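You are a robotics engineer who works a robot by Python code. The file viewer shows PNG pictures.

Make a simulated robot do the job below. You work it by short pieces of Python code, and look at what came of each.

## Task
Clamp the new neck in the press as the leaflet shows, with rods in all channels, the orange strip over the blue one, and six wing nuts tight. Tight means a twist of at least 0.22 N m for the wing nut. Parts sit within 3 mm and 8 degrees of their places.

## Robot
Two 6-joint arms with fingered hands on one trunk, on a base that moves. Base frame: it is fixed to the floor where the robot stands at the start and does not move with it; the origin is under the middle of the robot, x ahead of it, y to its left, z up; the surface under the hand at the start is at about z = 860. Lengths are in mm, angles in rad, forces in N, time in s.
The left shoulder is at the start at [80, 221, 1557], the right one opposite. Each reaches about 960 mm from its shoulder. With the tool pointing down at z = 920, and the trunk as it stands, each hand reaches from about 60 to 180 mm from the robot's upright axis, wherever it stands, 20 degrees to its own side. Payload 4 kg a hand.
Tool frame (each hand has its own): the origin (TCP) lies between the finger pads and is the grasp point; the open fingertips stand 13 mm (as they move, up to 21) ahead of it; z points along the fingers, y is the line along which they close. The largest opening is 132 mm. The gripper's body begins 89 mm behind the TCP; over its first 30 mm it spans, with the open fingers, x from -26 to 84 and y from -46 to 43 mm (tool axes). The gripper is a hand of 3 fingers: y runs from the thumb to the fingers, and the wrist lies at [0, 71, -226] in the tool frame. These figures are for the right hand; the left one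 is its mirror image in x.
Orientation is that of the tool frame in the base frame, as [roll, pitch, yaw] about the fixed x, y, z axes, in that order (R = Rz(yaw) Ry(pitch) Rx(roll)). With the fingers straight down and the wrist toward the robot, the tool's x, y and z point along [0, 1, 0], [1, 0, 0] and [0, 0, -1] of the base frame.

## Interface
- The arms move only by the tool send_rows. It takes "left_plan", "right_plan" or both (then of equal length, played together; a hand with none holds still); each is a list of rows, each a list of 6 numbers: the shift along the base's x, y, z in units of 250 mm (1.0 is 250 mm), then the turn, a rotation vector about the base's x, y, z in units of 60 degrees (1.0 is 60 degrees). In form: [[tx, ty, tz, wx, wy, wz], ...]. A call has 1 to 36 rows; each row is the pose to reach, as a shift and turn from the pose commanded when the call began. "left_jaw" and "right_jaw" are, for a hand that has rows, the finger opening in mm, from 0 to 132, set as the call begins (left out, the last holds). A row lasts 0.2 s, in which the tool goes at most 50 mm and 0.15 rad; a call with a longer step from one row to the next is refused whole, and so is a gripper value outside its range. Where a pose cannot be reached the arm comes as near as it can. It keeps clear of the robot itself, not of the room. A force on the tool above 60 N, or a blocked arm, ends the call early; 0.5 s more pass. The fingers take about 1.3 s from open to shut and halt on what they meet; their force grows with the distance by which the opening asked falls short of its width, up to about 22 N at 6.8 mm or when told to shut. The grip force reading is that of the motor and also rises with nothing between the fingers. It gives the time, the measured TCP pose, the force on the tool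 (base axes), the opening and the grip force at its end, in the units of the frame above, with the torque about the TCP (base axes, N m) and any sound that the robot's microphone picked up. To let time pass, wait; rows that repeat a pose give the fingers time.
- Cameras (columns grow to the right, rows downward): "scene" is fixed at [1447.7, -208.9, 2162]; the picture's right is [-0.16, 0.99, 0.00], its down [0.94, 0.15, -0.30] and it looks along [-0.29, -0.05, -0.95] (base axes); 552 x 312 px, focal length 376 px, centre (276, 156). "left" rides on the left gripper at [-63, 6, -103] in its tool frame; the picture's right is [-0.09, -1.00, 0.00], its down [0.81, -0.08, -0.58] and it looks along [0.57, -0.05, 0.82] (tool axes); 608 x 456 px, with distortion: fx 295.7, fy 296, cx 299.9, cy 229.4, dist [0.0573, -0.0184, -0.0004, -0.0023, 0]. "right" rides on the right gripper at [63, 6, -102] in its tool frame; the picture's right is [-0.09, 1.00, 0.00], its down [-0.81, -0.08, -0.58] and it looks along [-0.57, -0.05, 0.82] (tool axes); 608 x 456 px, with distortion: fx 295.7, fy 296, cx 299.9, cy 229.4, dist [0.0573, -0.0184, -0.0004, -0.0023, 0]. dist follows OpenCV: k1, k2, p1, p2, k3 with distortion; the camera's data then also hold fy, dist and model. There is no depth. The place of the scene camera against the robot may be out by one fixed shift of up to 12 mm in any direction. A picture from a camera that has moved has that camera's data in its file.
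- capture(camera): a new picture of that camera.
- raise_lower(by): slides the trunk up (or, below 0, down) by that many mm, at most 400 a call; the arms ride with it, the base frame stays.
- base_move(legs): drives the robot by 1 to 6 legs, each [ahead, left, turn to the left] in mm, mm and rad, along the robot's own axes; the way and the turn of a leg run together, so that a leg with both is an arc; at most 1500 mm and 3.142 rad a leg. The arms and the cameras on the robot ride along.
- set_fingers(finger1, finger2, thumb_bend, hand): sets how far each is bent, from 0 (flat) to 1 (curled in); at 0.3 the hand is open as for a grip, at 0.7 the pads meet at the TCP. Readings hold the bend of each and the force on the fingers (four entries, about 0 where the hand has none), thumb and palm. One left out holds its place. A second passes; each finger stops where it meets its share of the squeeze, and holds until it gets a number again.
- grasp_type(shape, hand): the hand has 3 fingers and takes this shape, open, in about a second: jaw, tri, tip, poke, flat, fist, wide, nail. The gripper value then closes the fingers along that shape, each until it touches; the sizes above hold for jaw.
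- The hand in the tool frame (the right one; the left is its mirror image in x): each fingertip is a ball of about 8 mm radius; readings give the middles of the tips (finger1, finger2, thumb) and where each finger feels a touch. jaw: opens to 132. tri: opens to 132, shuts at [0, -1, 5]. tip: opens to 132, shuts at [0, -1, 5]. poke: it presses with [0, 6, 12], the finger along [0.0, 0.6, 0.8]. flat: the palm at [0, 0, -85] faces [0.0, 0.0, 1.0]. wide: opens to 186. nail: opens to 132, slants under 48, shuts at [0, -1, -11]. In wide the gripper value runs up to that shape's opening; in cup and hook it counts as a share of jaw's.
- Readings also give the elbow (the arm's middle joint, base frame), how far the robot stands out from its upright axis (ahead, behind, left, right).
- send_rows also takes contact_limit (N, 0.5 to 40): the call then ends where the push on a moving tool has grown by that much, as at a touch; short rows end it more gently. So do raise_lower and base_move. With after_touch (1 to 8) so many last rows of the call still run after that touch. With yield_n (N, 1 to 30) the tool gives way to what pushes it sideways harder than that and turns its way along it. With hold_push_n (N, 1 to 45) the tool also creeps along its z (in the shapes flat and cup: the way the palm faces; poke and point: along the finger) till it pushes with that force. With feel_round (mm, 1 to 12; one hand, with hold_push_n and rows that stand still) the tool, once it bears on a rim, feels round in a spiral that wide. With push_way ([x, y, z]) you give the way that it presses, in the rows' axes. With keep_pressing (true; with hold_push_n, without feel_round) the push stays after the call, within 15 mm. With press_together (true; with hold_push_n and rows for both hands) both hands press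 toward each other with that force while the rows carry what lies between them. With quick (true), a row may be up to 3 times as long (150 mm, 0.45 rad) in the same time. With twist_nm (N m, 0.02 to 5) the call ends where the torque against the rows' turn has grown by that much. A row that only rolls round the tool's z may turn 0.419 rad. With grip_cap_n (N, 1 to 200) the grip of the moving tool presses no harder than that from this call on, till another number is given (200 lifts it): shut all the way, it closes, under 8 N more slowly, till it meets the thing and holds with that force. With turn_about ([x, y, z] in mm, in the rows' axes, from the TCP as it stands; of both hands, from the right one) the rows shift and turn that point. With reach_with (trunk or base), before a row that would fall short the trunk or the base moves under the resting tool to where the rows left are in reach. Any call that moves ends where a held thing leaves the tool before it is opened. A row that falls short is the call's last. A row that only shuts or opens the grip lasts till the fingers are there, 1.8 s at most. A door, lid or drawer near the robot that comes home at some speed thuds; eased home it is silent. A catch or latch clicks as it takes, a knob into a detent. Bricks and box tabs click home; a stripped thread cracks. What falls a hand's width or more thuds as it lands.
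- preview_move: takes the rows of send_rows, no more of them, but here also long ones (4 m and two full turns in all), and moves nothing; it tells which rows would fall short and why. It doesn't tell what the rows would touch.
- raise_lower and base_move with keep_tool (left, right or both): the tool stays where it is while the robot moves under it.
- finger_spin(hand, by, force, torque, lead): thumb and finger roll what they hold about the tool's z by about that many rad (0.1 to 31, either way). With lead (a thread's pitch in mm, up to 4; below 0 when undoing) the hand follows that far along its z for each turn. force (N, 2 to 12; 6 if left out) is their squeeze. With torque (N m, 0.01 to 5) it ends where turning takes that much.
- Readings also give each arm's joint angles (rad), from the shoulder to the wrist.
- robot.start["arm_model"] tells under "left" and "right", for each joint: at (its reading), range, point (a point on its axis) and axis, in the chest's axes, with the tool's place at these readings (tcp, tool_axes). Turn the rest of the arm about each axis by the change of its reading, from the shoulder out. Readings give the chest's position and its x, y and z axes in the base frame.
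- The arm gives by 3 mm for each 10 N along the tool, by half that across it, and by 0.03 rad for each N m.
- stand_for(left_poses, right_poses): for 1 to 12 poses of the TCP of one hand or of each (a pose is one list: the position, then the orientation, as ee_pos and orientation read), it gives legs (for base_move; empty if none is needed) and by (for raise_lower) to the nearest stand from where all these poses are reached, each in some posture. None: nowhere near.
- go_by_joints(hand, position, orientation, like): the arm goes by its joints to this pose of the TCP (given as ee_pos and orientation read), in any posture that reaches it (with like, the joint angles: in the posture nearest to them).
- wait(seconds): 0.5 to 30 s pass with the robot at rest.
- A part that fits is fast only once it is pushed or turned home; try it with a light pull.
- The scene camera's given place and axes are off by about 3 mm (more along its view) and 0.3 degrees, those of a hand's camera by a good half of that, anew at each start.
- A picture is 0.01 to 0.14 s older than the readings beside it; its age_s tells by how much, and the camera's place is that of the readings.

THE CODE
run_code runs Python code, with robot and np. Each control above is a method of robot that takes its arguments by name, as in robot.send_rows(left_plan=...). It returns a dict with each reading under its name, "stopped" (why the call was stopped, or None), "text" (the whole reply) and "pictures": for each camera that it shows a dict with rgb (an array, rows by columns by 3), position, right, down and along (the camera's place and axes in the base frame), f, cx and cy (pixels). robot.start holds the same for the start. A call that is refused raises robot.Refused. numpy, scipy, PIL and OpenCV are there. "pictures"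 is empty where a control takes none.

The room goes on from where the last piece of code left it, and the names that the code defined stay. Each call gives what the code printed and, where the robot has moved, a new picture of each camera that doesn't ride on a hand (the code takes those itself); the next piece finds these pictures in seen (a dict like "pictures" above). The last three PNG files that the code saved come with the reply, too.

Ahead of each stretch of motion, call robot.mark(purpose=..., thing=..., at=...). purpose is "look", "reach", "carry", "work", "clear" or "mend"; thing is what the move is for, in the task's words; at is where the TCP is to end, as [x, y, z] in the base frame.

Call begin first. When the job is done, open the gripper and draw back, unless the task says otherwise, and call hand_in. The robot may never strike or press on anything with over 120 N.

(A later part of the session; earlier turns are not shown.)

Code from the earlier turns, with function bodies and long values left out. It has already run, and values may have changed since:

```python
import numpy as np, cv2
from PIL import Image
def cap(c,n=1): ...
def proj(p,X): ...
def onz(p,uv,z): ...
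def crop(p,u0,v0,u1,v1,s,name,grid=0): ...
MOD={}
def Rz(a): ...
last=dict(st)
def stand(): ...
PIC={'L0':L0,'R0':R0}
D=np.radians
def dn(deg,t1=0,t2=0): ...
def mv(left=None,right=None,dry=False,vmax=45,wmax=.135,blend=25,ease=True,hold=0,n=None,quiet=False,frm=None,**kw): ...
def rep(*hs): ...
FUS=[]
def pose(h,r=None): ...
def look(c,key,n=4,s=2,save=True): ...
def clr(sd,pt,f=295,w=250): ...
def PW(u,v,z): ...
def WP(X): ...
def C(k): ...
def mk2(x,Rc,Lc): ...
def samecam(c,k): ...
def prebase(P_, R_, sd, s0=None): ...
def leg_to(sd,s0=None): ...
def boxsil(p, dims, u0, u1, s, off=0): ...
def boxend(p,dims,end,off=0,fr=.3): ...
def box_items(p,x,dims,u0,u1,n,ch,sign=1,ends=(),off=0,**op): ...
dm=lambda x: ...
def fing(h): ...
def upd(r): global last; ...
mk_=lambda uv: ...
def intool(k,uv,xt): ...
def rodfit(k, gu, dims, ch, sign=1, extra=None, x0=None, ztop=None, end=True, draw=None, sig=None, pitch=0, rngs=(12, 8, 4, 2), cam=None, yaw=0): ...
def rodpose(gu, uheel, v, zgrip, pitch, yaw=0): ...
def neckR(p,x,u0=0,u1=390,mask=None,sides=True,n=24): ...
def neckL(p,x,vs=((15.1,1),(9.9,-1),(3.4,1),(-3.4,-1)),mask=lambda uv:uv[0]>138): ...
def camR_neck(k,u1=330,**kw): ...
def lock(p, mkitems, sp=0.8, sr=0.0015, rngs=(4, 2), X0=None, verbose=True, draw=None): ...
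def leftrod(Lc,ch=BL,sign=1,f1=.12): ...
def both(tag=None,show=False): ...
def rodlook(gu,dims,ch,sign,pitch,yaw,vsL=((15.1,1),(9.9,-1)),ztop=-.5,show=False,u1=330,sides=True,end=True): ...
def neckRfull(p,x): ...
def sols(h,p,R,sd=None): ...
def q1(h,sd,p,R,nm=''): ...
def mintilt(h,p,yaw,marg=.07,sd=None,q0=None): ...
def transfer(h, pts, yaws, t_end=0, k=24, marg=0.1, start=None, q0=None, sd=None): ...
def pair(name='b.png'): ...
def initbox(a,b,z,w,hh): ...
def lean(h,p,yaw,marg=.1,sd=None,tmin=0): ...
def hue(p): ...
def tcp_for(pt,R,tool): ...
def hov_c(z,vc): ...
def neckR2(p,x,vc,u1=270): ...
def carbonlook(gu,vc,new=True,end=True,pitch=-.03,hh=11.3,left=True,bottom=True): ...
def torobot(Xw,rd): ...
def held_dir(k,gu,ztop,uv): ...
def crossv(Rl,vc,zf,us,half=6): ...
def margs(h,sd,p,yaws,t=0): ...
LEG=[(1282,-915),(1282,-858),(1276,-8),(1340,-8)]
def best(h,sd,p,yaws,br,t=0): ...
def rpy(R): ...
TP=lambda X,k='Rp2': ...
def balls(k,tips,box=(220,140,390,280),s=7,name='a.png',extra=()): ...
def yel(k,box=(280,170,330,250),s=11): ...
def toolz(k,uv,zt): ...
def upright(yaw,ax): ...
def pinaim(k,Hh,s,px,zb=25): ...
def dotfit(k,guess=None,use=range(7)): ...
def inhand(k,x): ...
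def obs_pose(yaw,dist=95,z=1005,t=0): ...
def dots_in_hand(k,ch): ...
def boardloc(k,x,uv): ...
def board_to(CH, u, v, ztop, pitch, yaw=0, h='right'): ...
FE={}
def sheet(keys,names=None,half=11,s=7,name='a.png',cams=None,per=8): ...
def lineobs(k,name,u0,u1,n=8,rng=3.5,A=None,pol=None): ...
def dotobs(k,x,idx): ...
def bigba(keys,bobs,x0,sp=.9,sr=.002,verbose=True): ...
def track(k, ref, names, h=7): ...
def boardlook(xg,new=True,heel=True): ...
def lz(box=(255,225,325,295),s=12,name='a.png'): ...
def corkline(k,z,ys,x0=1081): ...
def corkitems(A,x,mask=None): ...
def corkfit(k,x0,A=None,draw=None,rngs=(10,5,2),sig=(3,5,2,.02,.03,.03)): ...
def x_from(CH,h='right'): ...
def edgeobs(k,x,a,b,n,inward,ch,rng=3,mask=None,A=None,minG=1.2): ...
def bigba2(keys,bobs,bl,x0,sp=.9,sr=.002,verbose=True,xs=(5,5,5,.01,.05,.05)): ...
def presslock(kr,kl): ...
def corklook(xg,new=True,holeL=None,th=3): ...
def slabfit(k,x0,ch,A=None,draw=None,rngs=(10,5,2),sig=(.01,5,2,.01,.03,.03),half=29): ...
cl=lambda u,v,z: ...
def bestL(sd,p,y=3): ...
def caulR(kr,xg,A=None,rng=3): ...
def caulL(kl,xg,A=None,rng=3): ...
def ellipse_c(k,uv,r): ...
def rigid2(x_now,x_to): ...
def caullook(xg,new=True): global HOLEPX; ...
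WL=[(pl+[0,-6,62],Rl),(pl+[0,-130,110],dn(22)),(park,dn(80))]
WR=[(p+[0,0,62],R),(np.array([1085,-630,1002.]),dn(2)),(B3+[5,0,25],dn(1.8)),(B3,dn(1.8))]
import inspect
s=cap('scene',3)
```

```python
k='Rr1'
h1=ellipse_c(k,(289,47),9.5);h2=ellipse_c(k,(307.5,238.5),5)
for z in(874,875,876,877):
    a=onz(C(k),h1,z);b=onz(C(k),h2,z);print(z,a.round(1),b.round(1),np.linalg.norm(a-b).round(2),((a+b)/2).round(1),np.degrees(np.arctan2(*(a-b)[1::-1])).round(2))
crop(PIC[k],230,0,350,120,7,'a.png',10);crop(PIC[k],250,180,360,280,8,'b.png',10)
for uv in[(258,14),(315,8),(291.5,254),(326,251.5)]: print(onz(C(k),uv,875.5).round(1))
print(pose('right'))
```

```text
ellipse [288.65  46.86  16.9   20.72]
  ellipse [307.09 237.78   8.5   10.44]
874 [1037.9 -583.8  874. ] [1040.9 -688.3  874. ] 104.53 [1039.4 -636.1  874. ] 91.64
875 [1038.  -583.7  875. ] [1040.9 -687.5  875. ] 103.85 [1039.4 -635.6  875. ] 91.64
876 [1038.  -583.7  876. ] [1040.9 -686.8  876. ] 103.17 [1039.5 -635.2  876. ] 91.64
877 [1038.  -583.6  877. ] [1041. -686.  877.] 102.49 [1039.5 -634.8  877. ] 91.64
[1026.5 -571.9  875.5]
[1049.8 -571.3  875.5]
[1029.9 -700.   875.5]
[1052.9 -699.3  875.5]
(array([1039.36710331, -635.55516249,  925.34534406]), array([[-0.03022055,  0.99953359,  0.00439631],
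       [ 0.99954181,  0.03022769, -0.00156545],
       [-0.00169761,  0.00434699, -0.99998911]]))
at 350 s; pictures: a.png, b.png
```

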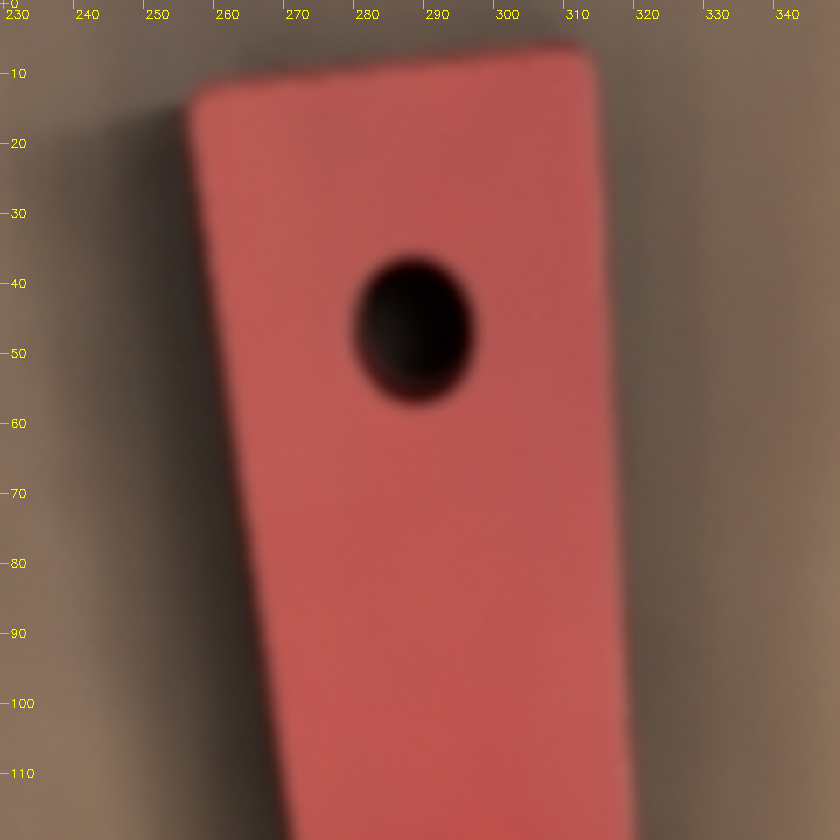

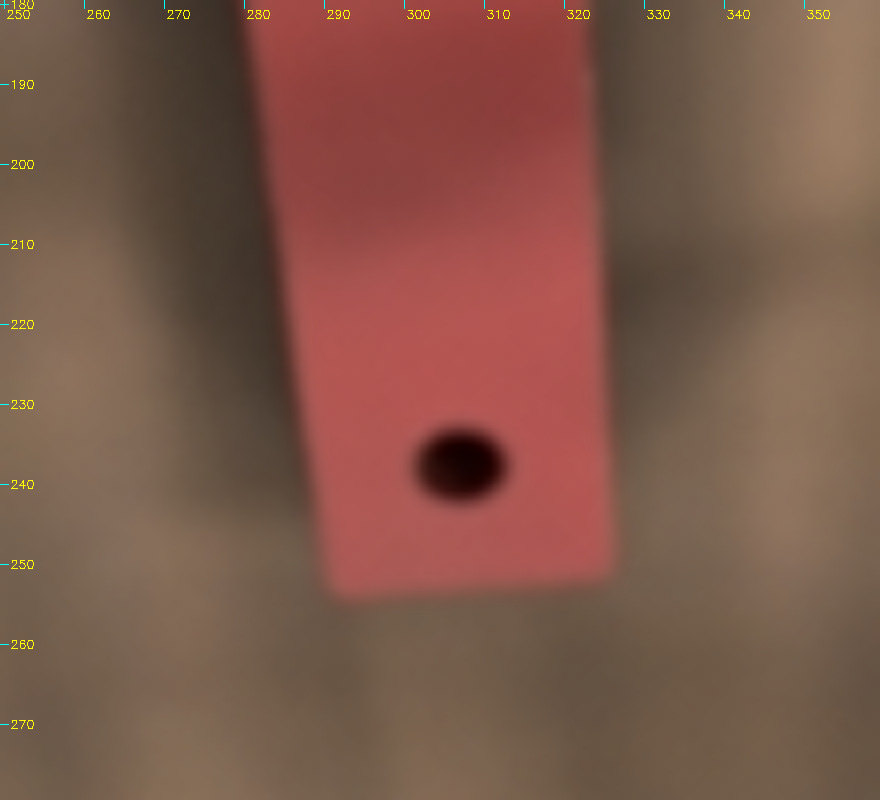

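```python
robot.mark(purpose='reach',thing='red bar',at=[1039.4,-635.7,876])
mv(right=[(np.array([1039.4,-635.7,876.0]),dn(1.64))],right_jaw=40,vmax=20,hold=1)
fing('right')
look('right','Rr2',save=False)
balls('Rr2',last['right_fingertips'],box=(200,120,420,320),s=5)
```

```text
plan right n 5 minmarg 0.26 maxdq 0.05 elbowz 1165 err 0.0 q end [ 0.11  0.26  1.23  0.27 -0.84  2.71] elbow [1434. -730. 1167.]
  >> ["right joints allow a turn about the tool's z of: [0.175, -1.92]"]
t 351.6 stopped None | stand [1602.7   -999.4      2.968 1519.7  ]
  right [1038.  -636.3  876.5] rd- [-0.2 -0.2 -0.5] yaw 1.74 z [-0.004  0.005] F [0.3, 0.3, -0.2] T [0.01, 0.01, 0.0] w 38.8 g 0.1 q [ 0.11  0.26  1.23  0.27 -0.83  2.71]
  tips [[12.1, 28.5, 5.0], [-12.2, 28.0, 5.5], [-0.8, -28.8, 4.3]] ff [0.1, 0.0, 0.1, 0.0, 0.0, 0.0] touch None
at 352 s; pictures: scene, a.png
```

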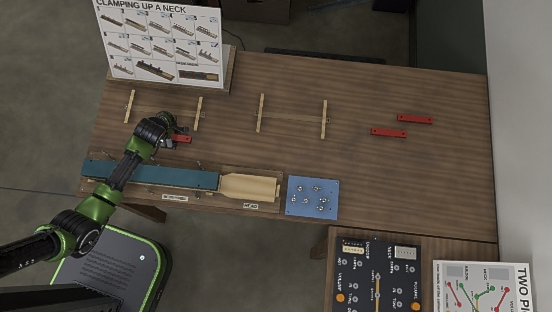

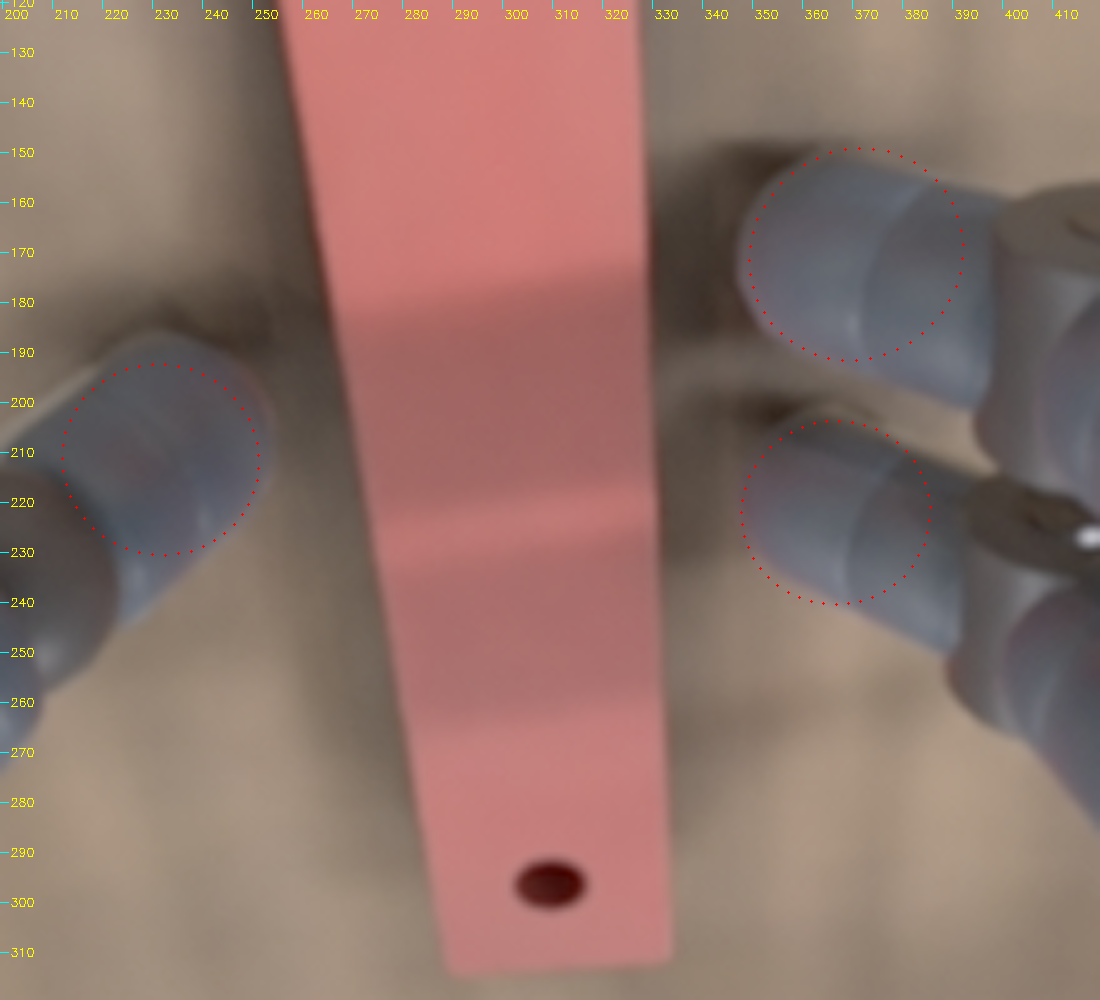

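```python
mv(right=[(np.array([1039.2,-635.7,875.7]),dn(1.64))],right_jaw=0,n=2,hold=2)
fing('right')
look('right','Rr3',save=True)
```

```text
plan right n 4 minmarg 0.29 maxdq 0.00 elbowz 1167 err 0.0 q end [ 0.11  0.26  1.23  0.27 -0.83  2.71] elbow [1434. -730. 1167.]
  >> ["right joints allow a turn about the tool's z of: [0.175, -1.92]"]
t 353.1 stopped None | stand [1602.4   -999.2      2.968 1519.6  ]
  right [1039.4 -635.1  875.2] rd- [-0.5 -0.4 -0.4] yaw 1.73 z [ 0.    -0.004] F [-0.2, 0.3, -0.3] T [0.03, 0.03, 0.03] w 20.7 g 21.8 q [ 0.12  0.26  1.23  0.28 -0.84  2.7 ]
  tips [[11.9, 18.6, 5.1], [-11.8, 17.7, 5.9], [-0.9, -16.4, 2.8]] ff [10.2, 10.3, 0.0, 0.0, 20.5, 0.0] touch [[12.2, 12.1, 4.8], [-11.9, 11.7, 5.6], [0.0, -12.1, 3.2]]
at 353 s; pictures: scene, Rr3.png
```

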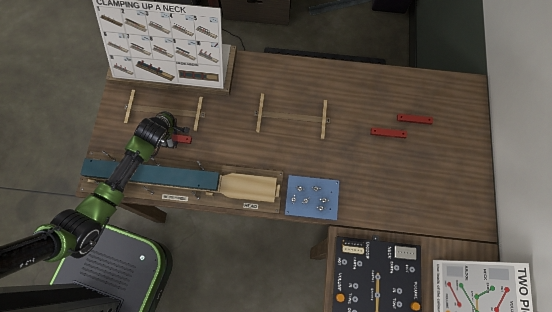

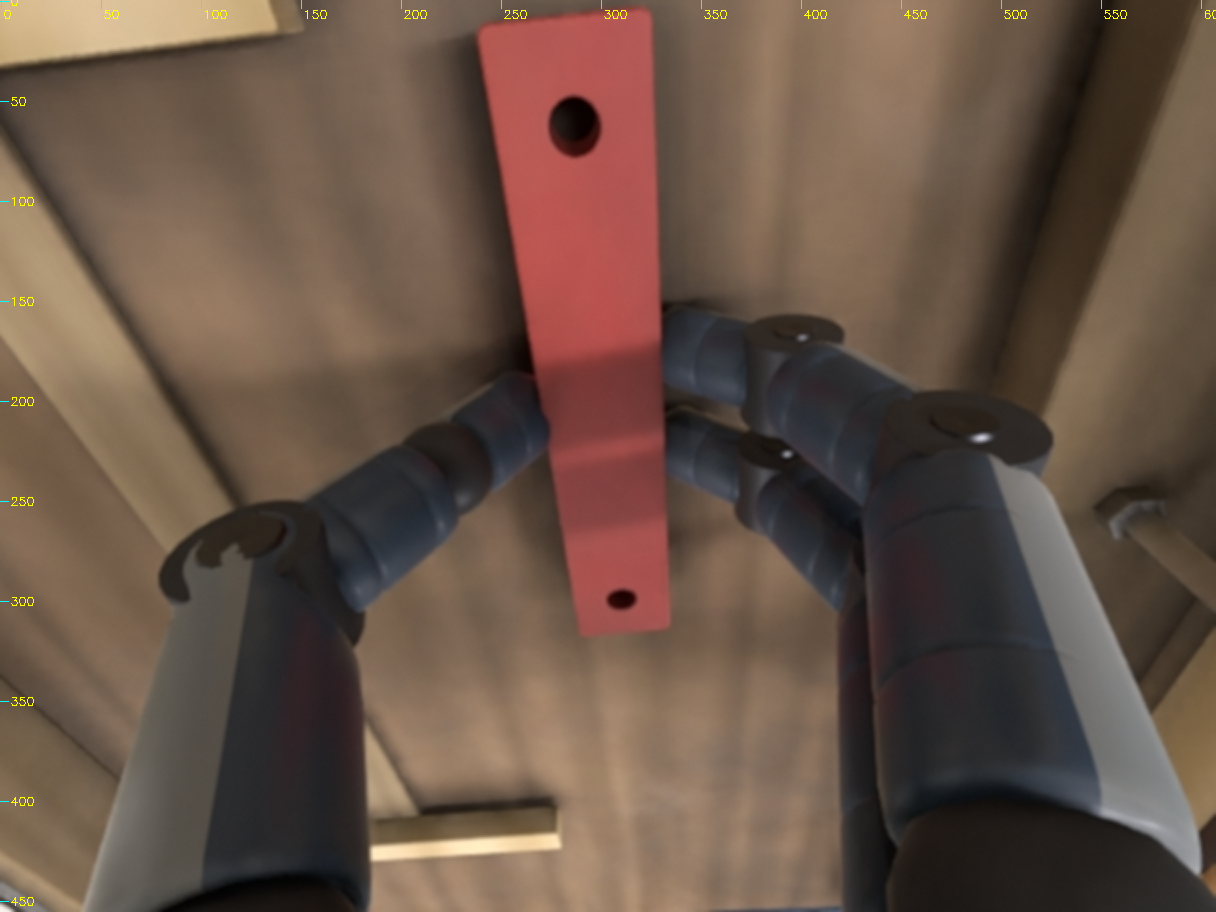

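```python
tgt=PW(-132,0,1000)
robot.mark(purpose='carry',thing='red bar',at=list(map(float,PW(-160,0,959))))
p,R=pose('right')
W=[(p+[0,0,45],dn(1.7)),(np.array([1075,-670,1012.]),dn(35)),(PW(-110,-25,1015),dn(80)),(tgt,dn(93))]
mv(right=W,hold=1,vmax=40)
fing('right')
look('right','Rr4',save=True)
```

```text
plan right n 16 minmarg 0.05 maxdq 0.13 elbowz 1143 err 0.0 q end [-0.04 -0.03  1.95  0.75 -1.95  1.67] elbow [1535. -764. 1143.]
  >> ["right joints allow a turn about the tool's z of: [1.396, 0.0]"]
t 356.7 stopped None | stand [1604.7   -999.1      2.968 1519.   ]
  right [1209.2 -791.2 1000.5] rd- [-0.4  1.  -0.3] yaw 92.78 z [-0.004 -0.003] F [0.2, 0.8, -1.3] T [-0.04, 0.02, 0.01] w 20.7 g 22.3 q [-0.04 -0.03  1.96  0.75 -1.95  1.67]
  tips [[11.9, 18.6, 5.1], [-11.9, 17.6, 4.8], [-0.3, -17.3, 3.4]] ff [9.9, 10.5, 0.0, 0.0, 20.5, 0.0] touch [[11.8, 12.0, 4.8], [-10.4, 12.0, 4.9], [-0.1, -12.6, 3.7]]
at 357 s; pictures: scene, Rr4.png
```

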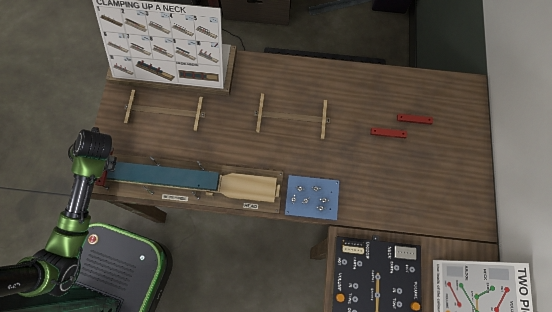

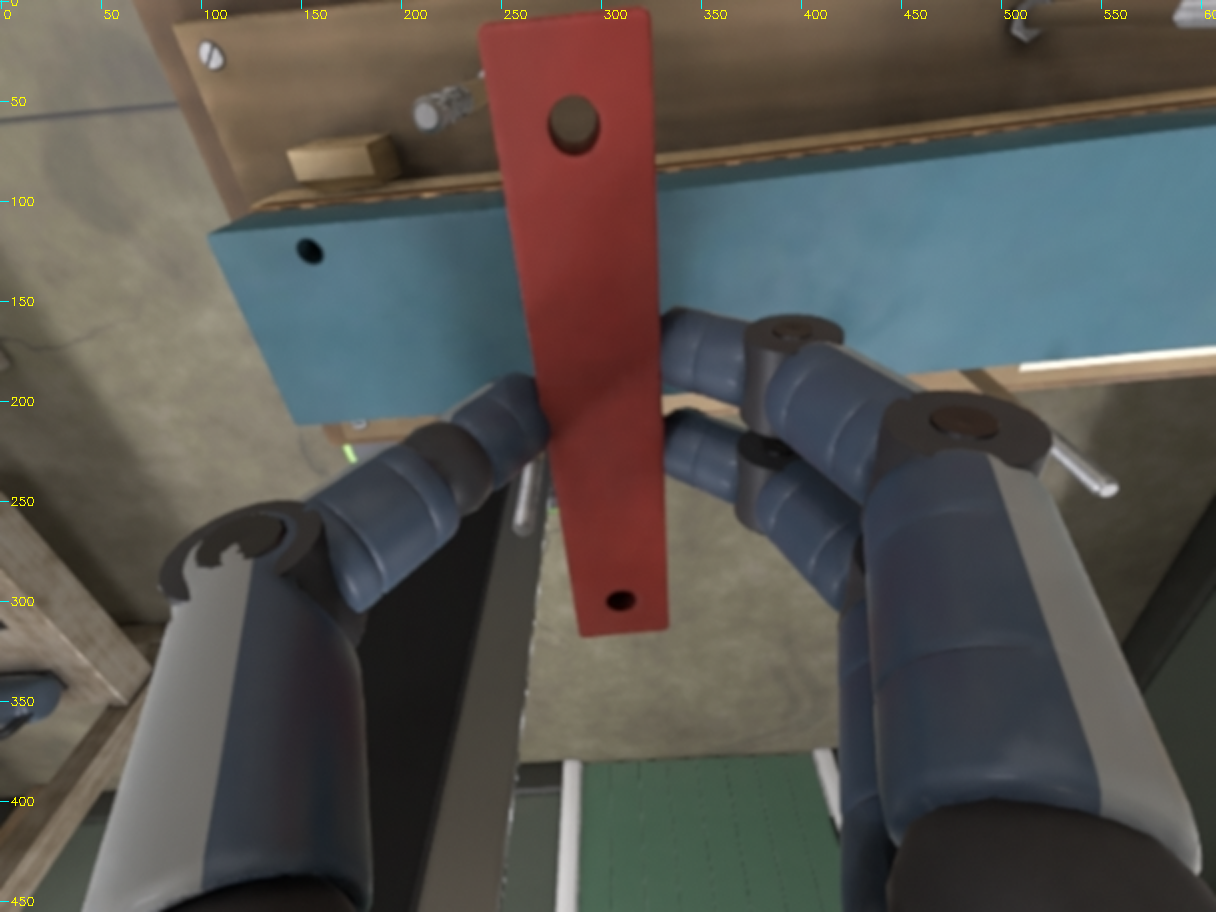

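```python
k='Rr4'
crop(PIC[k],190,25,320,95,8,'a.png',10);crop(PIC[k],240,230,340,325,8,'b.png',10)
for n_ in('st-160f','st-160n','st0n','scf'):
    print(n_,proj(C(k),PW(*FE[n_])).round(1))
print(MOD['right']['rg'])
sd=stand()
for dz in(0,-30,-60,30):
    s2=(sd[0],sd[1],sd[2],sd[3]+dz)
    for z in(992,959):
        q1('right',s2,PW(-160,0,z),dn(93),'%d %d'%(dz,z))
```

```text
st-160f [212.7  55.7]
st-160n [261.7 265.7]
st0n [555.7 245.4]
scf [105.   26.7]
[[-1.8675   1.8675 ]
 [-1.15192  2.16421]
 [ 0.03491  2.56563]
 [-2.86234  2.86234]
 [-2.00713  2.00713]
 [-3.00197  3.00197]]
   0 992 [-0.12 -0.04  1.94  0.74 -1.89  1.71] marg 0.12 elbow [1541. -766. 1143.]
   0 959 [-0.12 -0.05  1.86  0.72 -1.82  1.64] marg 0.19 elbow [1547. -766. 1142.]
   -30 992 [-0.12 -0.02  2.01  0.76 -1.95  1.77] marg 0.05 elbow [1533. -766. 1113.]
   -30 959 [-0.12 -0.04  1.93  0.74 -1.88  1.7 ] marg 0.13 elbow [1542. -766. 1113.]
   -60 992 NONE
   -60 959 [-0.12 -0.02  2.    0.76 -1.95  1.77] marg 0.06 elbow [1534. -766. 1083.]
   30 992 [-0.12 -0.05  1.87  0.72 -1.82  1.65] marg 0.18 elbow [1546. -766. 1172.]
   30 959 [-0.12 -0.06  1.78  0.71 -1.75  1.58] marg 0.26 elbow [1549. -767. 1172.]
at 357 s; pictures: a.png, b.png
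```

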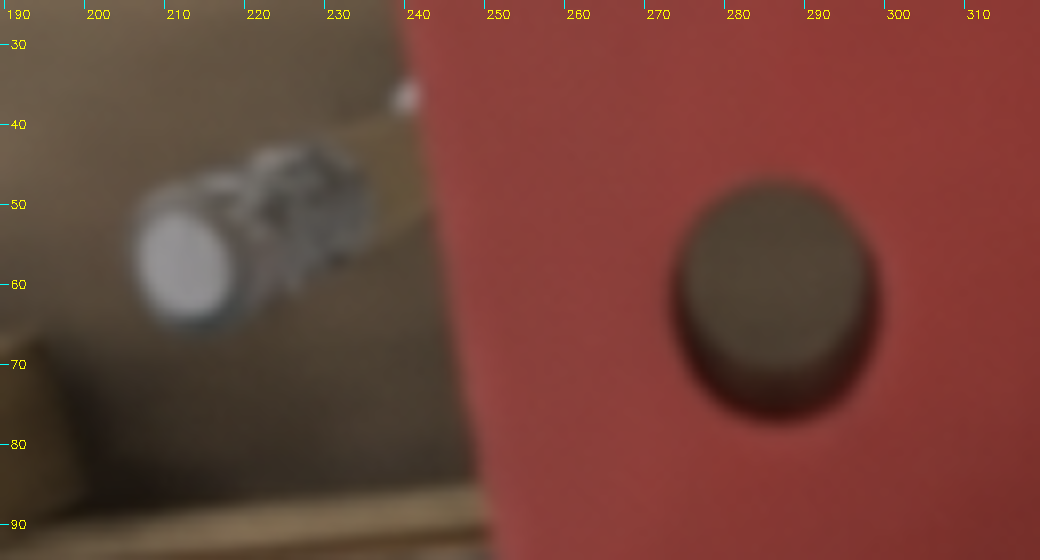

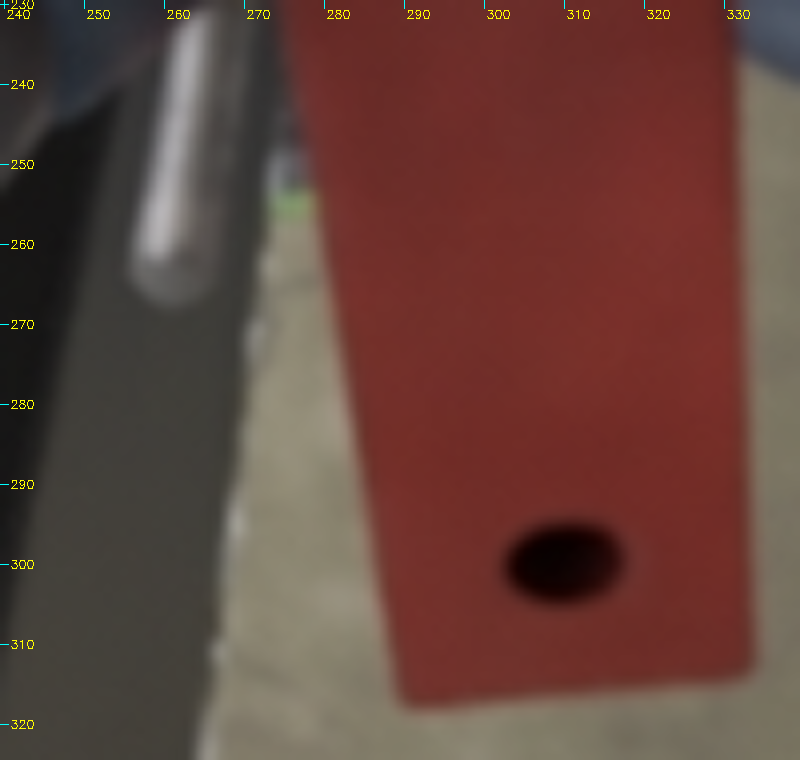

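```python
from scipy.optimize import brentq
def barhold(k,pa,pb):
    zt=brentq(lambda z:np.linalg.norm(toolz(k,pa,z)-toolz(k,pb,z))-104,-20,30)
    return toolz(k,pa,zt),toolz(k,pb,zt)
def studs2(k,pa,pb,L=104):
    A=C(k);z=brentq(lambda z:np.linalg.norm(onz(A,pa,z)-onz(A,pb,z))-L,940,1000)
    return onz(A,pa,z),onz(A,pb,z)
def bar_target(ha,hb,sa,sb,zb):
    # level hand pose with bar holes over studs; zb = TCP z
    d=sa-sb;yw=np.degrees(np.arctan2(d[1],d[0]))-90
    dt=ha-hb; 
    R=dn(yw);w=R@dt; yw+= (np.degrees(np.arctan2(d[1],d[0])-np.arctan2(w[1],w[0]))+180)%360-180
    R=dn(yw);p=(sa+sb)/2-R@((ha+hb)/2);p[2]=zb
    return p,R,yw%360
k='Rr4'
ha_=ellipse_c(k,(286.4,62),14);hb_=ellipse_c(k,(309.9,299.9),6.3)
ha,hb=barhold(k,(286.4,62.0),(309.9,299.9));print(ha,hb)
ha3=ellipse_c('Rr3',(286.8,62.5),14);hb3=ellipse_c('Rr3',(310.3,299.3),6.3);print(barhold('Rr3',ha3,hb3))
sa,sb=studs2(k,(212.3,57.7),(261.2,264.3));print(sa,sb,WP(sa),WP(sb))
print(onz(C(k),(212.3,57.7),974),onz(C(k),(261.2,264.3),974))
print(bar_target(ha,hb,sa,sb,992))
```

```text
ellipse [286.47  62.2   26.7   30.53]
  ellipse [310.09 299.96   9.7   14.29]
[51.71922749  0.78673485 -1.00028487] [-52.27890379   0.16328379  -1.00028487]
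  ellipse [286.79  62.94  25.86  30.16]
  ellipse [310.35 299.31   9.53  14.23]
(array([51.4049494 ,  0.84159739, -0.35583531]), array([-52.59405225,   0.38590293,  -0.35583531]))
[1158.12961398 -821.95607012  972.88601291] [1261.97096032 -816.21370212  972.88601291] [-160.48908185  -51.3400954   972.88601291] [-160.18921972   52.6594723   972.88601291]
[1158.03684877 -821.66624967  974.        ] [1260.98813098 -815.97310171  974.        ]
(array([1209.80004395, -819.57613106,  992.        ]), array([[-0.99812554, -0.06119966,  0.        ],
       [-0.06119966,  0.99812554,  0.        ],
       [ 0.        ,  0.        , -1.        ]]), np.float64(93.50867487249366))
at 357 s; pictures: none, as the robot has not moved
```

```python
mv(right=[(np.array([1209.6,-819.4,992.5]),dn(93.45))],hold=1,vmax=15)
look('right','Rr5',save=False)
k='Rr5';crop(PIC[k],250,30,325,95,12,'a.png',10)
e,R=PIC[k]['ee'];print((e+R@ha).round(2),(e+R@hb).round(2),sa.round(2),sb.round(2))
```

```text
plan right n 5 minmarg 0.07 maxdq 0.02 elbowz 1143 err 0.0 q end [-0.12 -0.04  1.94  0.74 -1.89  1.71] elbow [1541. -766. 1143.]
  >> ["right joints allow a turn about the tool's z of: [1.396, -0.175]"]
t 358.1 stopped None | stand [1604.6   -999.2      2.968 1519.   ]
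  right [1209.2 -819.1  992.3] rd- [-0.9  0.3 -0.3] yaw 93.64 z [ 0.001 -0.001] F [-0.6, -0.4, -0.9] T [-0.02, -0.01, 0.01] w 20.6 g 21.8 q [-0.12 -0.04  1.94  0.74 -1.9   1.7 ]
[1157.56 -821.57  993.29] [1261.38 -815.59  993.35] [1158.13 -821.96  972.89] [1261.97 -816.21  972.89]
at 358 s; pictures: scene, a.png
```

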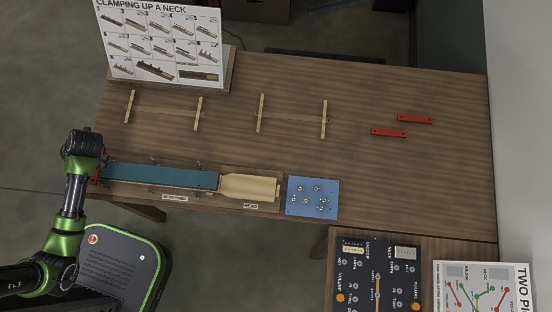

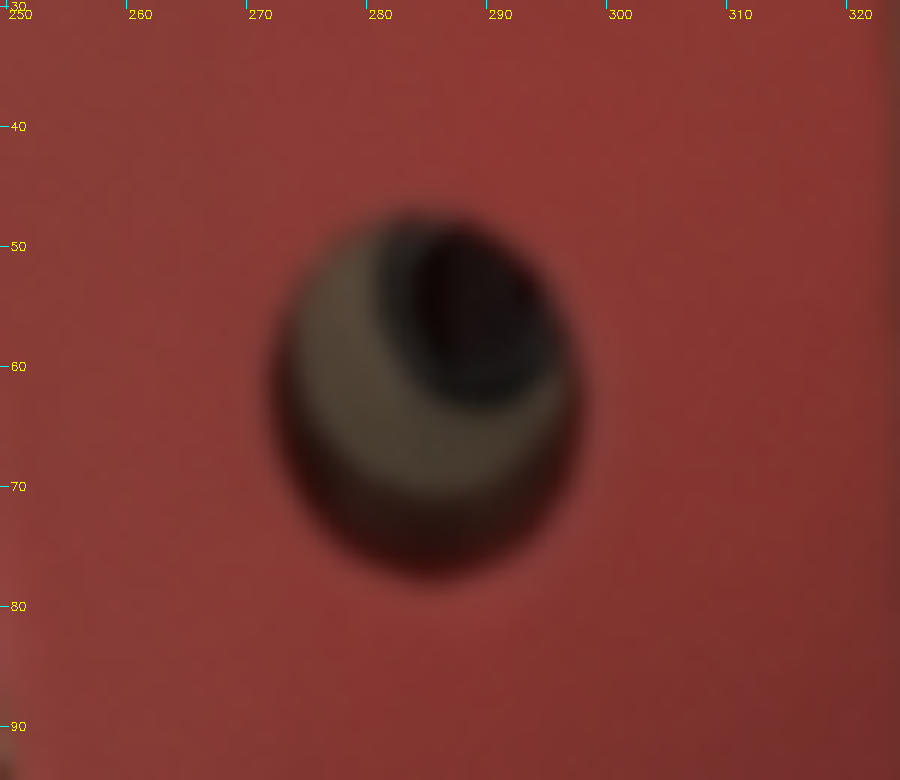

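```python
k='Rr5'
ha_=ellipse_c(k,(285.2,62),14);hb_=ellipse_c(k,(309.9,299.9),6.3)
ha5,hb5=barhold(k,ha_,hb_);print(ha5,hb5)
e,R=PIC[k]['ee']
s_=toolz(k,(289.3,54.3),18.8);print('stud in tool',s_, 'world',e+R@s_)
print('pred',proj(C(k),sa),proj(C(k),[sa[0],sa[1],974.4]))
crop(PIC[k],0,0,608,456,2,'a.png',50)
for n_ in('st0n','scf','st0f'):
    print(n_,proj(C(k),PW(*FE[n_])).round(1))
crop(PIC[k],100,10,200,140,7,'b.png',10)
print(FUS[-1])
```

```text
ellipse [284.98  62.62  26.28  30.45]
  ellipse [309.45 299.71   9.57  14.39]
[51.57350036  0.33356811 -0.73249759] [-52.42573635  -0.06488347  -0.73249759]
stud in tool [51.86830848  1.10444323 18.8       ] world [1157.39799595 -821.28696307  973.49082522]
pred [287.56146211  56.64611852] [287.41313497  57.13121504]
st0n [620.4 256.8]
scf [144.9  21.7]
st0f [ nan 13.8]
{'h': 'right', 't': 358.1, 'cam': (array([1209.48732315, -820.63059905,  992.78333177]), array([[-0.99787077, -0.06520969,  0.0012703 ],
       [-0.06521155,  0.99787036, -0.00148004],
       [-0.00117109, -0.00155973, -0.9999981 ]])), 'ee': (array([1208.3, -818.8,  992. ]), array([[-0.99804122, -0.06255012,  0.00109766],
       [-0.06255176,  0.99804055, -0.00152698],
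       [-0.001     , -0.00159265, -0.99999823]])), 'fk': (array([1209.874373  , -817.79195408,  992.17414317]), array([[-0.99806603, -0.06267371, -0.0005768 ],
       [-0.06267451,  0.99805456, -0.00056296],
       [ 0.00060987, -0.00055745, -1.00001436]])), 'cmd': array([1208.73617076, -819.50789365,  992.43205389]), 'F': [-0.6, -0.4, -0.9]}
at 358 s; pictures: a.png, b.png
```

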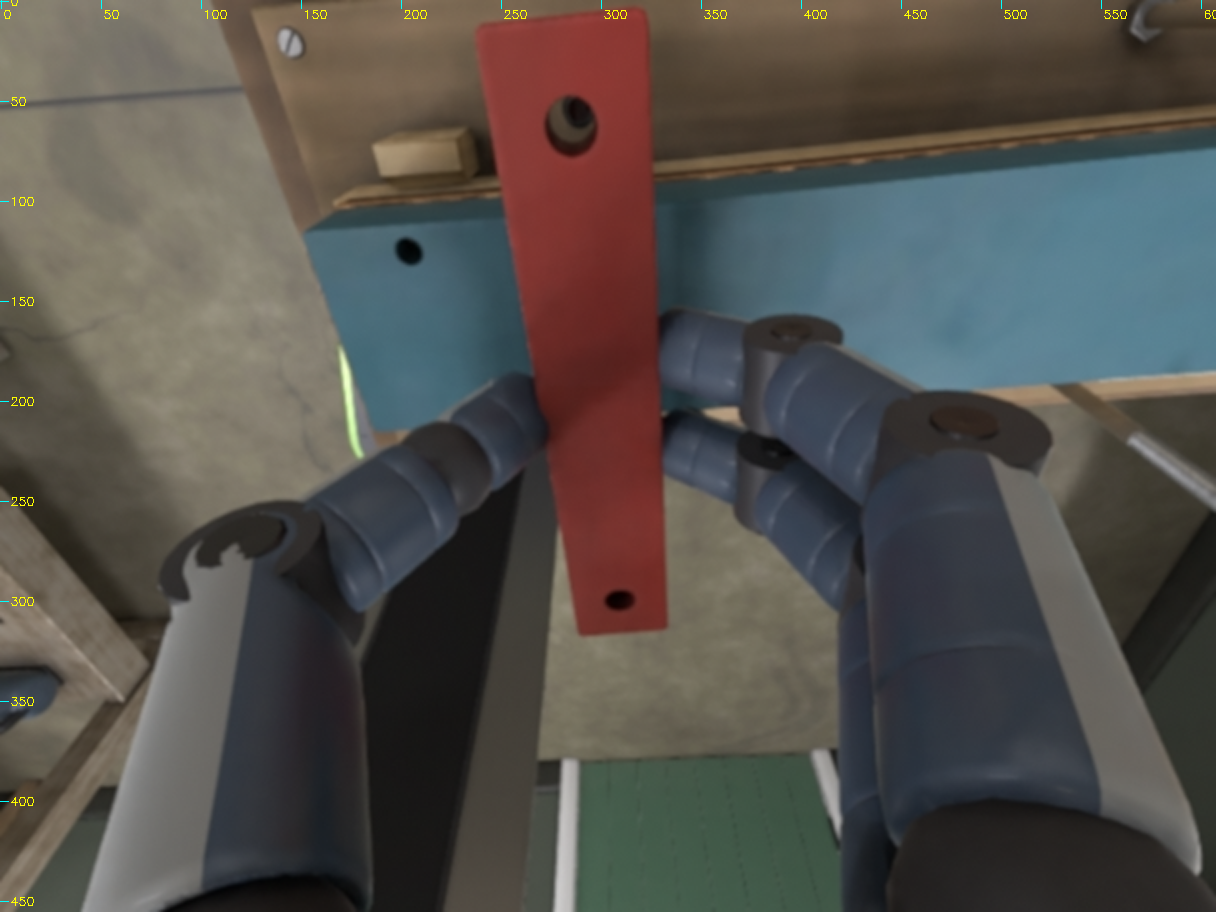

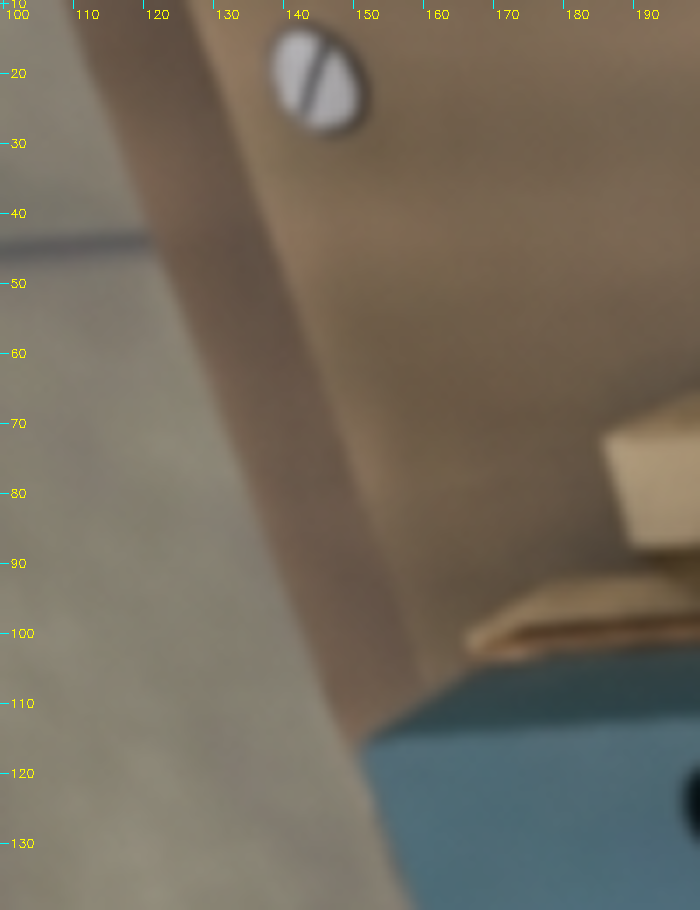

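```python
p,R=pose('right')
t=p+[-0.2,0.5,0]
mv(right=[(t-[0,0,3],R),(np.array([t[0],t[1],955.5]),R)],vmax=5,blend=1,contact_limit=4)
fing('right')
look('right','Rr6',save=True)
```

```text
plan right n 9 minmarg 0.12 maxdq 0.01 elbowz 1142 err 0.0 q end [-0.12 -0.05  1.85  0.72 -1.82  1.63] elbow [1546. -766. 1142.]
  >> ["right joints allow a turn about the tool's z of: [1.396, -0.175]", "stopped in row 9 (right hand): the force on the tool changed by as much as was asked; the commanded pose now lies on the row's line, as far along as the tool got"]
t 360.7 stopped stopped in row 9 (right hand): the force on the tool changed by as much as was asked; the commanded pose now lies on the row's line, as far along as the tool got | stand [1604.6   -999.2      2.968 1518.9  ]
  right [1208.3 -818.7  958.2] rd- [-0.7 -0.1 -0.2] yaw 93.64 z [ 0.001 -0.001] F [-0.5, -0.3, -0.6] T [0.04, 0.0, -0.02] w 18.9 g 21.5 q [-0.12 -0.05  1.85  0.72 -1.82  1.63]
  tips [[12.4, 15.3, 4.2], [-11.9, 14.8, 3.4], [0.4, -13.9, 2.4]] ff [8.6, 9.5, 0.1, 0.0, 18.3, 0.0] touch [[11.8, 13.3, 4.3], [-10.9, 11.3, 3.9], [-0.3, -11.3, 2.5]]
at 361 s; pictures: scene, Rr6.png
```

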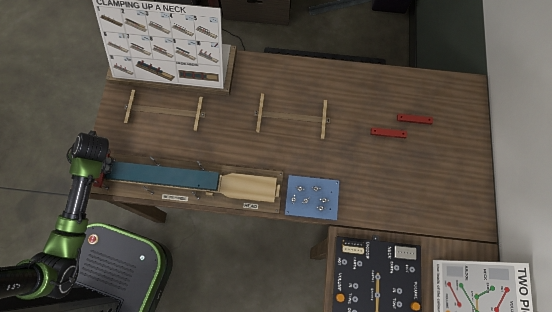

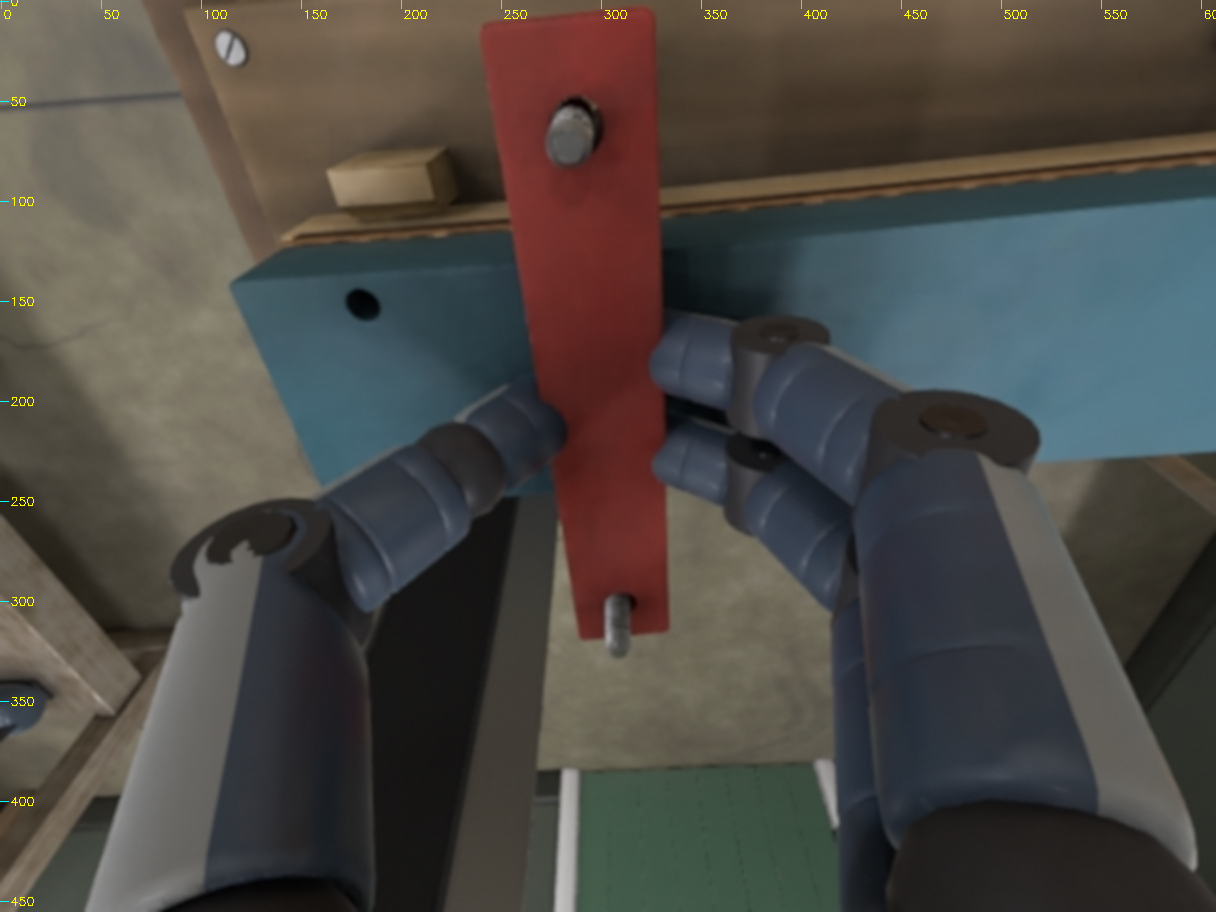

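```python
import time
def mg(sd,p,yaw,br=1):
    return best('right',sd,p,[yaw],br)[0]
tg=[((819.5,235.8,876),3),((819.5,235.8,930),3),((890.8,142.5,876),3),(PW(0,0,958),93),(PW(0,0,1000),93),(PW(160,0,958),93),(PW(188,0,1000),93)]
res=[];t0=time.time()
for sx,sy in[(1330,-205),(1330,-170),(1370,-170),(1370,-140),(1400,-120),(1300,-200),(1300,-170),(1420,-150)]:
  for hd in(180,190,200):
    for cz in(1400,1445,1490):
        b=np.array([sx,sy])-Rz(D(hd))[:2,:2]@[80,-221];sd=(b[0],b[1],D(hd),cz)
        m=[]
        for p,y in tg:
            m.append(mg(sd,p,y))
            if m[-1]<0:break
        if min(m)>=0:res.append((min(m),np.round(b),hd,cz,m))
print(time.time()-t0)
for r in sorted(res,key=lambda r:-r[0])[:15]:print(r)
print(LEG)
```

```text
1.11747407913208
(np.float64(0.28), array([1480., -341.]), 180, 1445, [np.float64(0.5), np.float64(0.66), np.float64(0.54), np.float64(0.32), np.float64(0.28), np.float64(0.45), np.float64(0.43)])
(np.float64(0.28), array([1517., -324.]), 190, 1445, [np.float64(0.5), np.float64(0.66), np.float64(0.54), np.float64(0.32), np.float64(0.28), np.float64(0.45), np.float64(0.43)])
(np.float64(0.28), array([1551., -300.]), 200, 1445, [np.float64(0.5), np.float64(0.66), np.float64(0.54), np.float64(0.32), np.float64(0.28), np.float64(0.45), np.float64(0.43)])
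(np.float64(0.25), array([1450., -391.]), 180, 1445, [np.float64(0.36), np.float64(0.73), np.float64(0.66), np.float64(0.28), np.float64(0.25), np.float64(0.42), np.float64(0.28)])
(np.float64(0.25), array([1487., -374.]), 190, 1445, [np.float64(0.36), np.float64(0.73), np.float64(0.66), np.float64(0.28), np.float64(0.25), np.float64(0.42), np.float64(0.28)])
(np.float64(0.25), array([1521., -350.]), 200, 1445, [np.float64(0.36), np.float64(0.73), np.float64(0.66), np.float64(0.28), np.float64(0.25), np.float64(0.42), np.float64(0.28)])
(np.float64(0.25), array([1480., -341.]), 180, 1400, [np.float64(0.68), np.float64(0.59), np.float64(0.49), np.float64(0.28), np.float64(0.25), np.float64(0.39), np.float64(0.3)])
(np.float64(0.25), array([1517., -324.]), 190, 1400, [np.float64(0.68), np.float64(0.59), np.float64(0.49), np.float64(0.28), np.float64(0.25), np.float64(0.39), np.float64(0.3)])
(np.float64(0.25), array([1551., -300.]), 200, 1400, [np.float64(0.68), np.float64(0.59), np.float64(0.49), np.float64(0.28), np.float64(0.25), np.float64(0.39), np.float64(0.3)])
(np.float64(0.24), array([1450., -361.]), 180, 1445, [np.float64(0.65), np.float64(0.69), np.float64(0.6), np.float64(0.27), np.float64(0.24), np.float64(0.41), np.float64(0.34)])
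(np.float64(0.24), array([1487., -344.]), 190, 1445, [np.float64(0.65), np.float64(0.69), np.float64(0.6), np.float64(0.27), np.float64(0.24), np.float64(0.41), np.float64(0.34)])
(np.float64(0.24), array([1521., -320.]), 200, 1445, [np.float64(0.65), np.float64(0.69), np.float64(0.6), np.float64(0.27), np.float64(0.24), np.float64(0.41), np.float64(0.34)])
(np.float64(0.21), array([1450., -361.]), 180, 1400, [np.float64(0.71), np.float64(0.63), np.float64(0.54), np.float64(0.24), np.float64(0.21), np.float64(0.36), np.float64(0.26)])
(np.float64(0.21), array([1487., -344.]), 190, 1400, [np.float64(0.71), np.float64(0.63), np.float64(0.54), np.float64(0.23), np.float64(0.21), np.float64(0.36), np.float64(0.26)])
(np.float64(0.21), array([1521., -320.]), 200, 1400, [np.float64(0.71), np.float64(0.63), np.float64(0.54), np.float64(0.23), np.float64(0.21), np.float64(0.36), np.float64(0.26)])
[(1282, -915), (1282, -858), (1276, -8), (1340, -8)]
at 361 s; pictures: none, as the robot has not moved
```

```python
S2=(1492,-362,D(188),1445.)
for p_,y_ in tg: print(mg(S2,p_,y_),end=' ')
s0=stand();S1=(1622,-585,D(180),s0[3])
def arcpts(s0,leg,n=12):
    o=[]
    for t in np.linspace(0,1,n):
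        th=leg[2]*t;k=1 if abs(th)<1e-6 else np.sin(th/2)/(th/2)
        d=Rz(s0[2]+th/2)[:2,:2]@np.array(leg[:2])*t*k
        o.append((s0[0]+d[0],s0[1]+d[1],s0[2]+th,s0[3]))
    return o
l1=leg_to(S1);l2=leg_to(S2,S1)
print();print(l1,l2,[round(min(clr(s,L) for L in LEG)) for s in arcpts(s0,l1)+arcpts(S1,l2)])
P2,R2=prebase(np.array([890.8,142.5,945]),dn(3),S2);print(P2,np.degrees(np.arctan2(R2[1,1],R2[0,1])))
p,R=pose('right');pl,Rl=pose('left');print(pl)
WR=[(p+[0,0,60],R),(PW(-40,-10,1025),dn(65)),(P2,R2)]
mv(right=WR,left=[(pl+[0,0,75],Rl)],dry=True)
```

```text
0.38 0.74 0.62 0.3 0.26 0.45 0.33 
[18.589179114710287, -414.66968244684676, 0.17356579331016952] [114.22039300461799, -231.71330268673088, 0.13962634015954656] [37, 35, 34, 33, 33, 33, 34, 35, 37, 41, 43, 51, 51, 55, 65, 78, 93, 109, 125, 142, 160, 161, 141, 122]
[1188.08037828 -334.01348877 1018.9       ] -14.944587424512703
[ 1209.33161789 -1335.36945693  1080.40671071]
  plan left n 17 minmarg 0.00 maxdq 0.01 elbowz 1142 err 2.7 q end [ 0.4  -0.03  2.47 -0.72 -2.01 -2.44] elbow [ 1461. -1209.  1143.]
  plan right n 17 minmarg 0.07 maxdq 0.09 elbowz 1142 err 0.0 q end [ 0.76  0.39  1.46  0.43 -1.3   2.47] elbow [1458. -625. 1186.]
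dry ok True
at 361 s; pictures: scene
```

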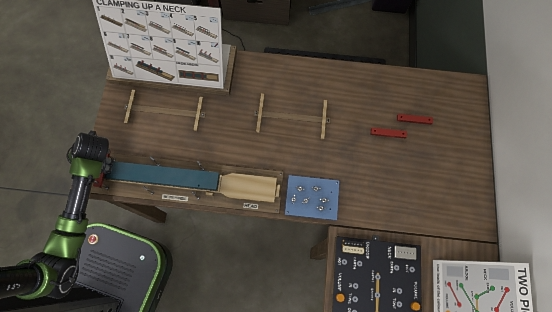

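```python
src=inspect.getsource(mv).replace("hold=0,n=None","hold=0,pre=0,n=None").replace("ps+=[ps[-1]]*hold","ps+=[ps[-1]]*hold;ps=[P0[h]]*pre+ps")
exec(src)
S1=(1648,-585,D(180),s0[3]);l1=leg_to(S1);l2=leg_to(S2,S1)
print([round(min(clr(s,L) for L in LEG)) for s in arcpts(s0,l1)+arcpts(S1,l2)])
robot.mark(purpose='clear',thing='red bar',at=list(map(float,P2)))
mv(right=WR,left=[(pl+[0,0,52],Rl)],right_jaw=48,pre=1)
look('right','Rr7',save=True)
```

```text
[37, 38, 39, 40, 42, 45, 48, 52, 56, 62, 66, 75, 75, 73, 77, 86, 97, 111, 126, 142, 159, 161, 142, 122]
  plan left n 18 minmarg 0.06 maxdq 0.01 elbowz 1142 err 0.0 q end [ 0.4  -0.08  2.44 -0.7  -1.95 -2.38] elbow [ 1480. -1204.  1142.]
  plan right n 18 minmarg 0.07 maxdq 0.09 elbowz 1142 err 0.0 q end [ 0.76  0.39  1.46  0.43 -1.3   2.47] elbow [1458. -625. 1186.]
  >> ["left joints allow a turn about the tool's z of: [0.698, 0.0]", "right joints allow a turn about the tool's z of: [0.349, -1.396]"]
t 366.6 stopped None | stand [1604.1   -997.4      2.968 1519.4  ]
  left [ 1209.9 -1334.9  1133.2] rd- [ 0.2 -0.1  0.7] yaw 80.26 z [ 0.009 -0.004] F [0.4, -0.5, -0.3] T [-0.01, 0.0, 0.01] w 69.0 g 0.0 q [ 0.4  -0.08  2.44 -0.7  -1.95 -2.38]
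  right [1189.2 -333.8 1017.2] rd- [-0.1 -0.3 -0.5] yaw -14.77 z [ 0.007 -0.   ] F [0.1, 1.0, 0.3] T [0.0, 0.03, 0.03] w 48.2 g 0.1 q [ 0.76  0.39  1.46  0.43 -1.3   2.47]
at 367 s; pictures: scene, Rr7.png
```

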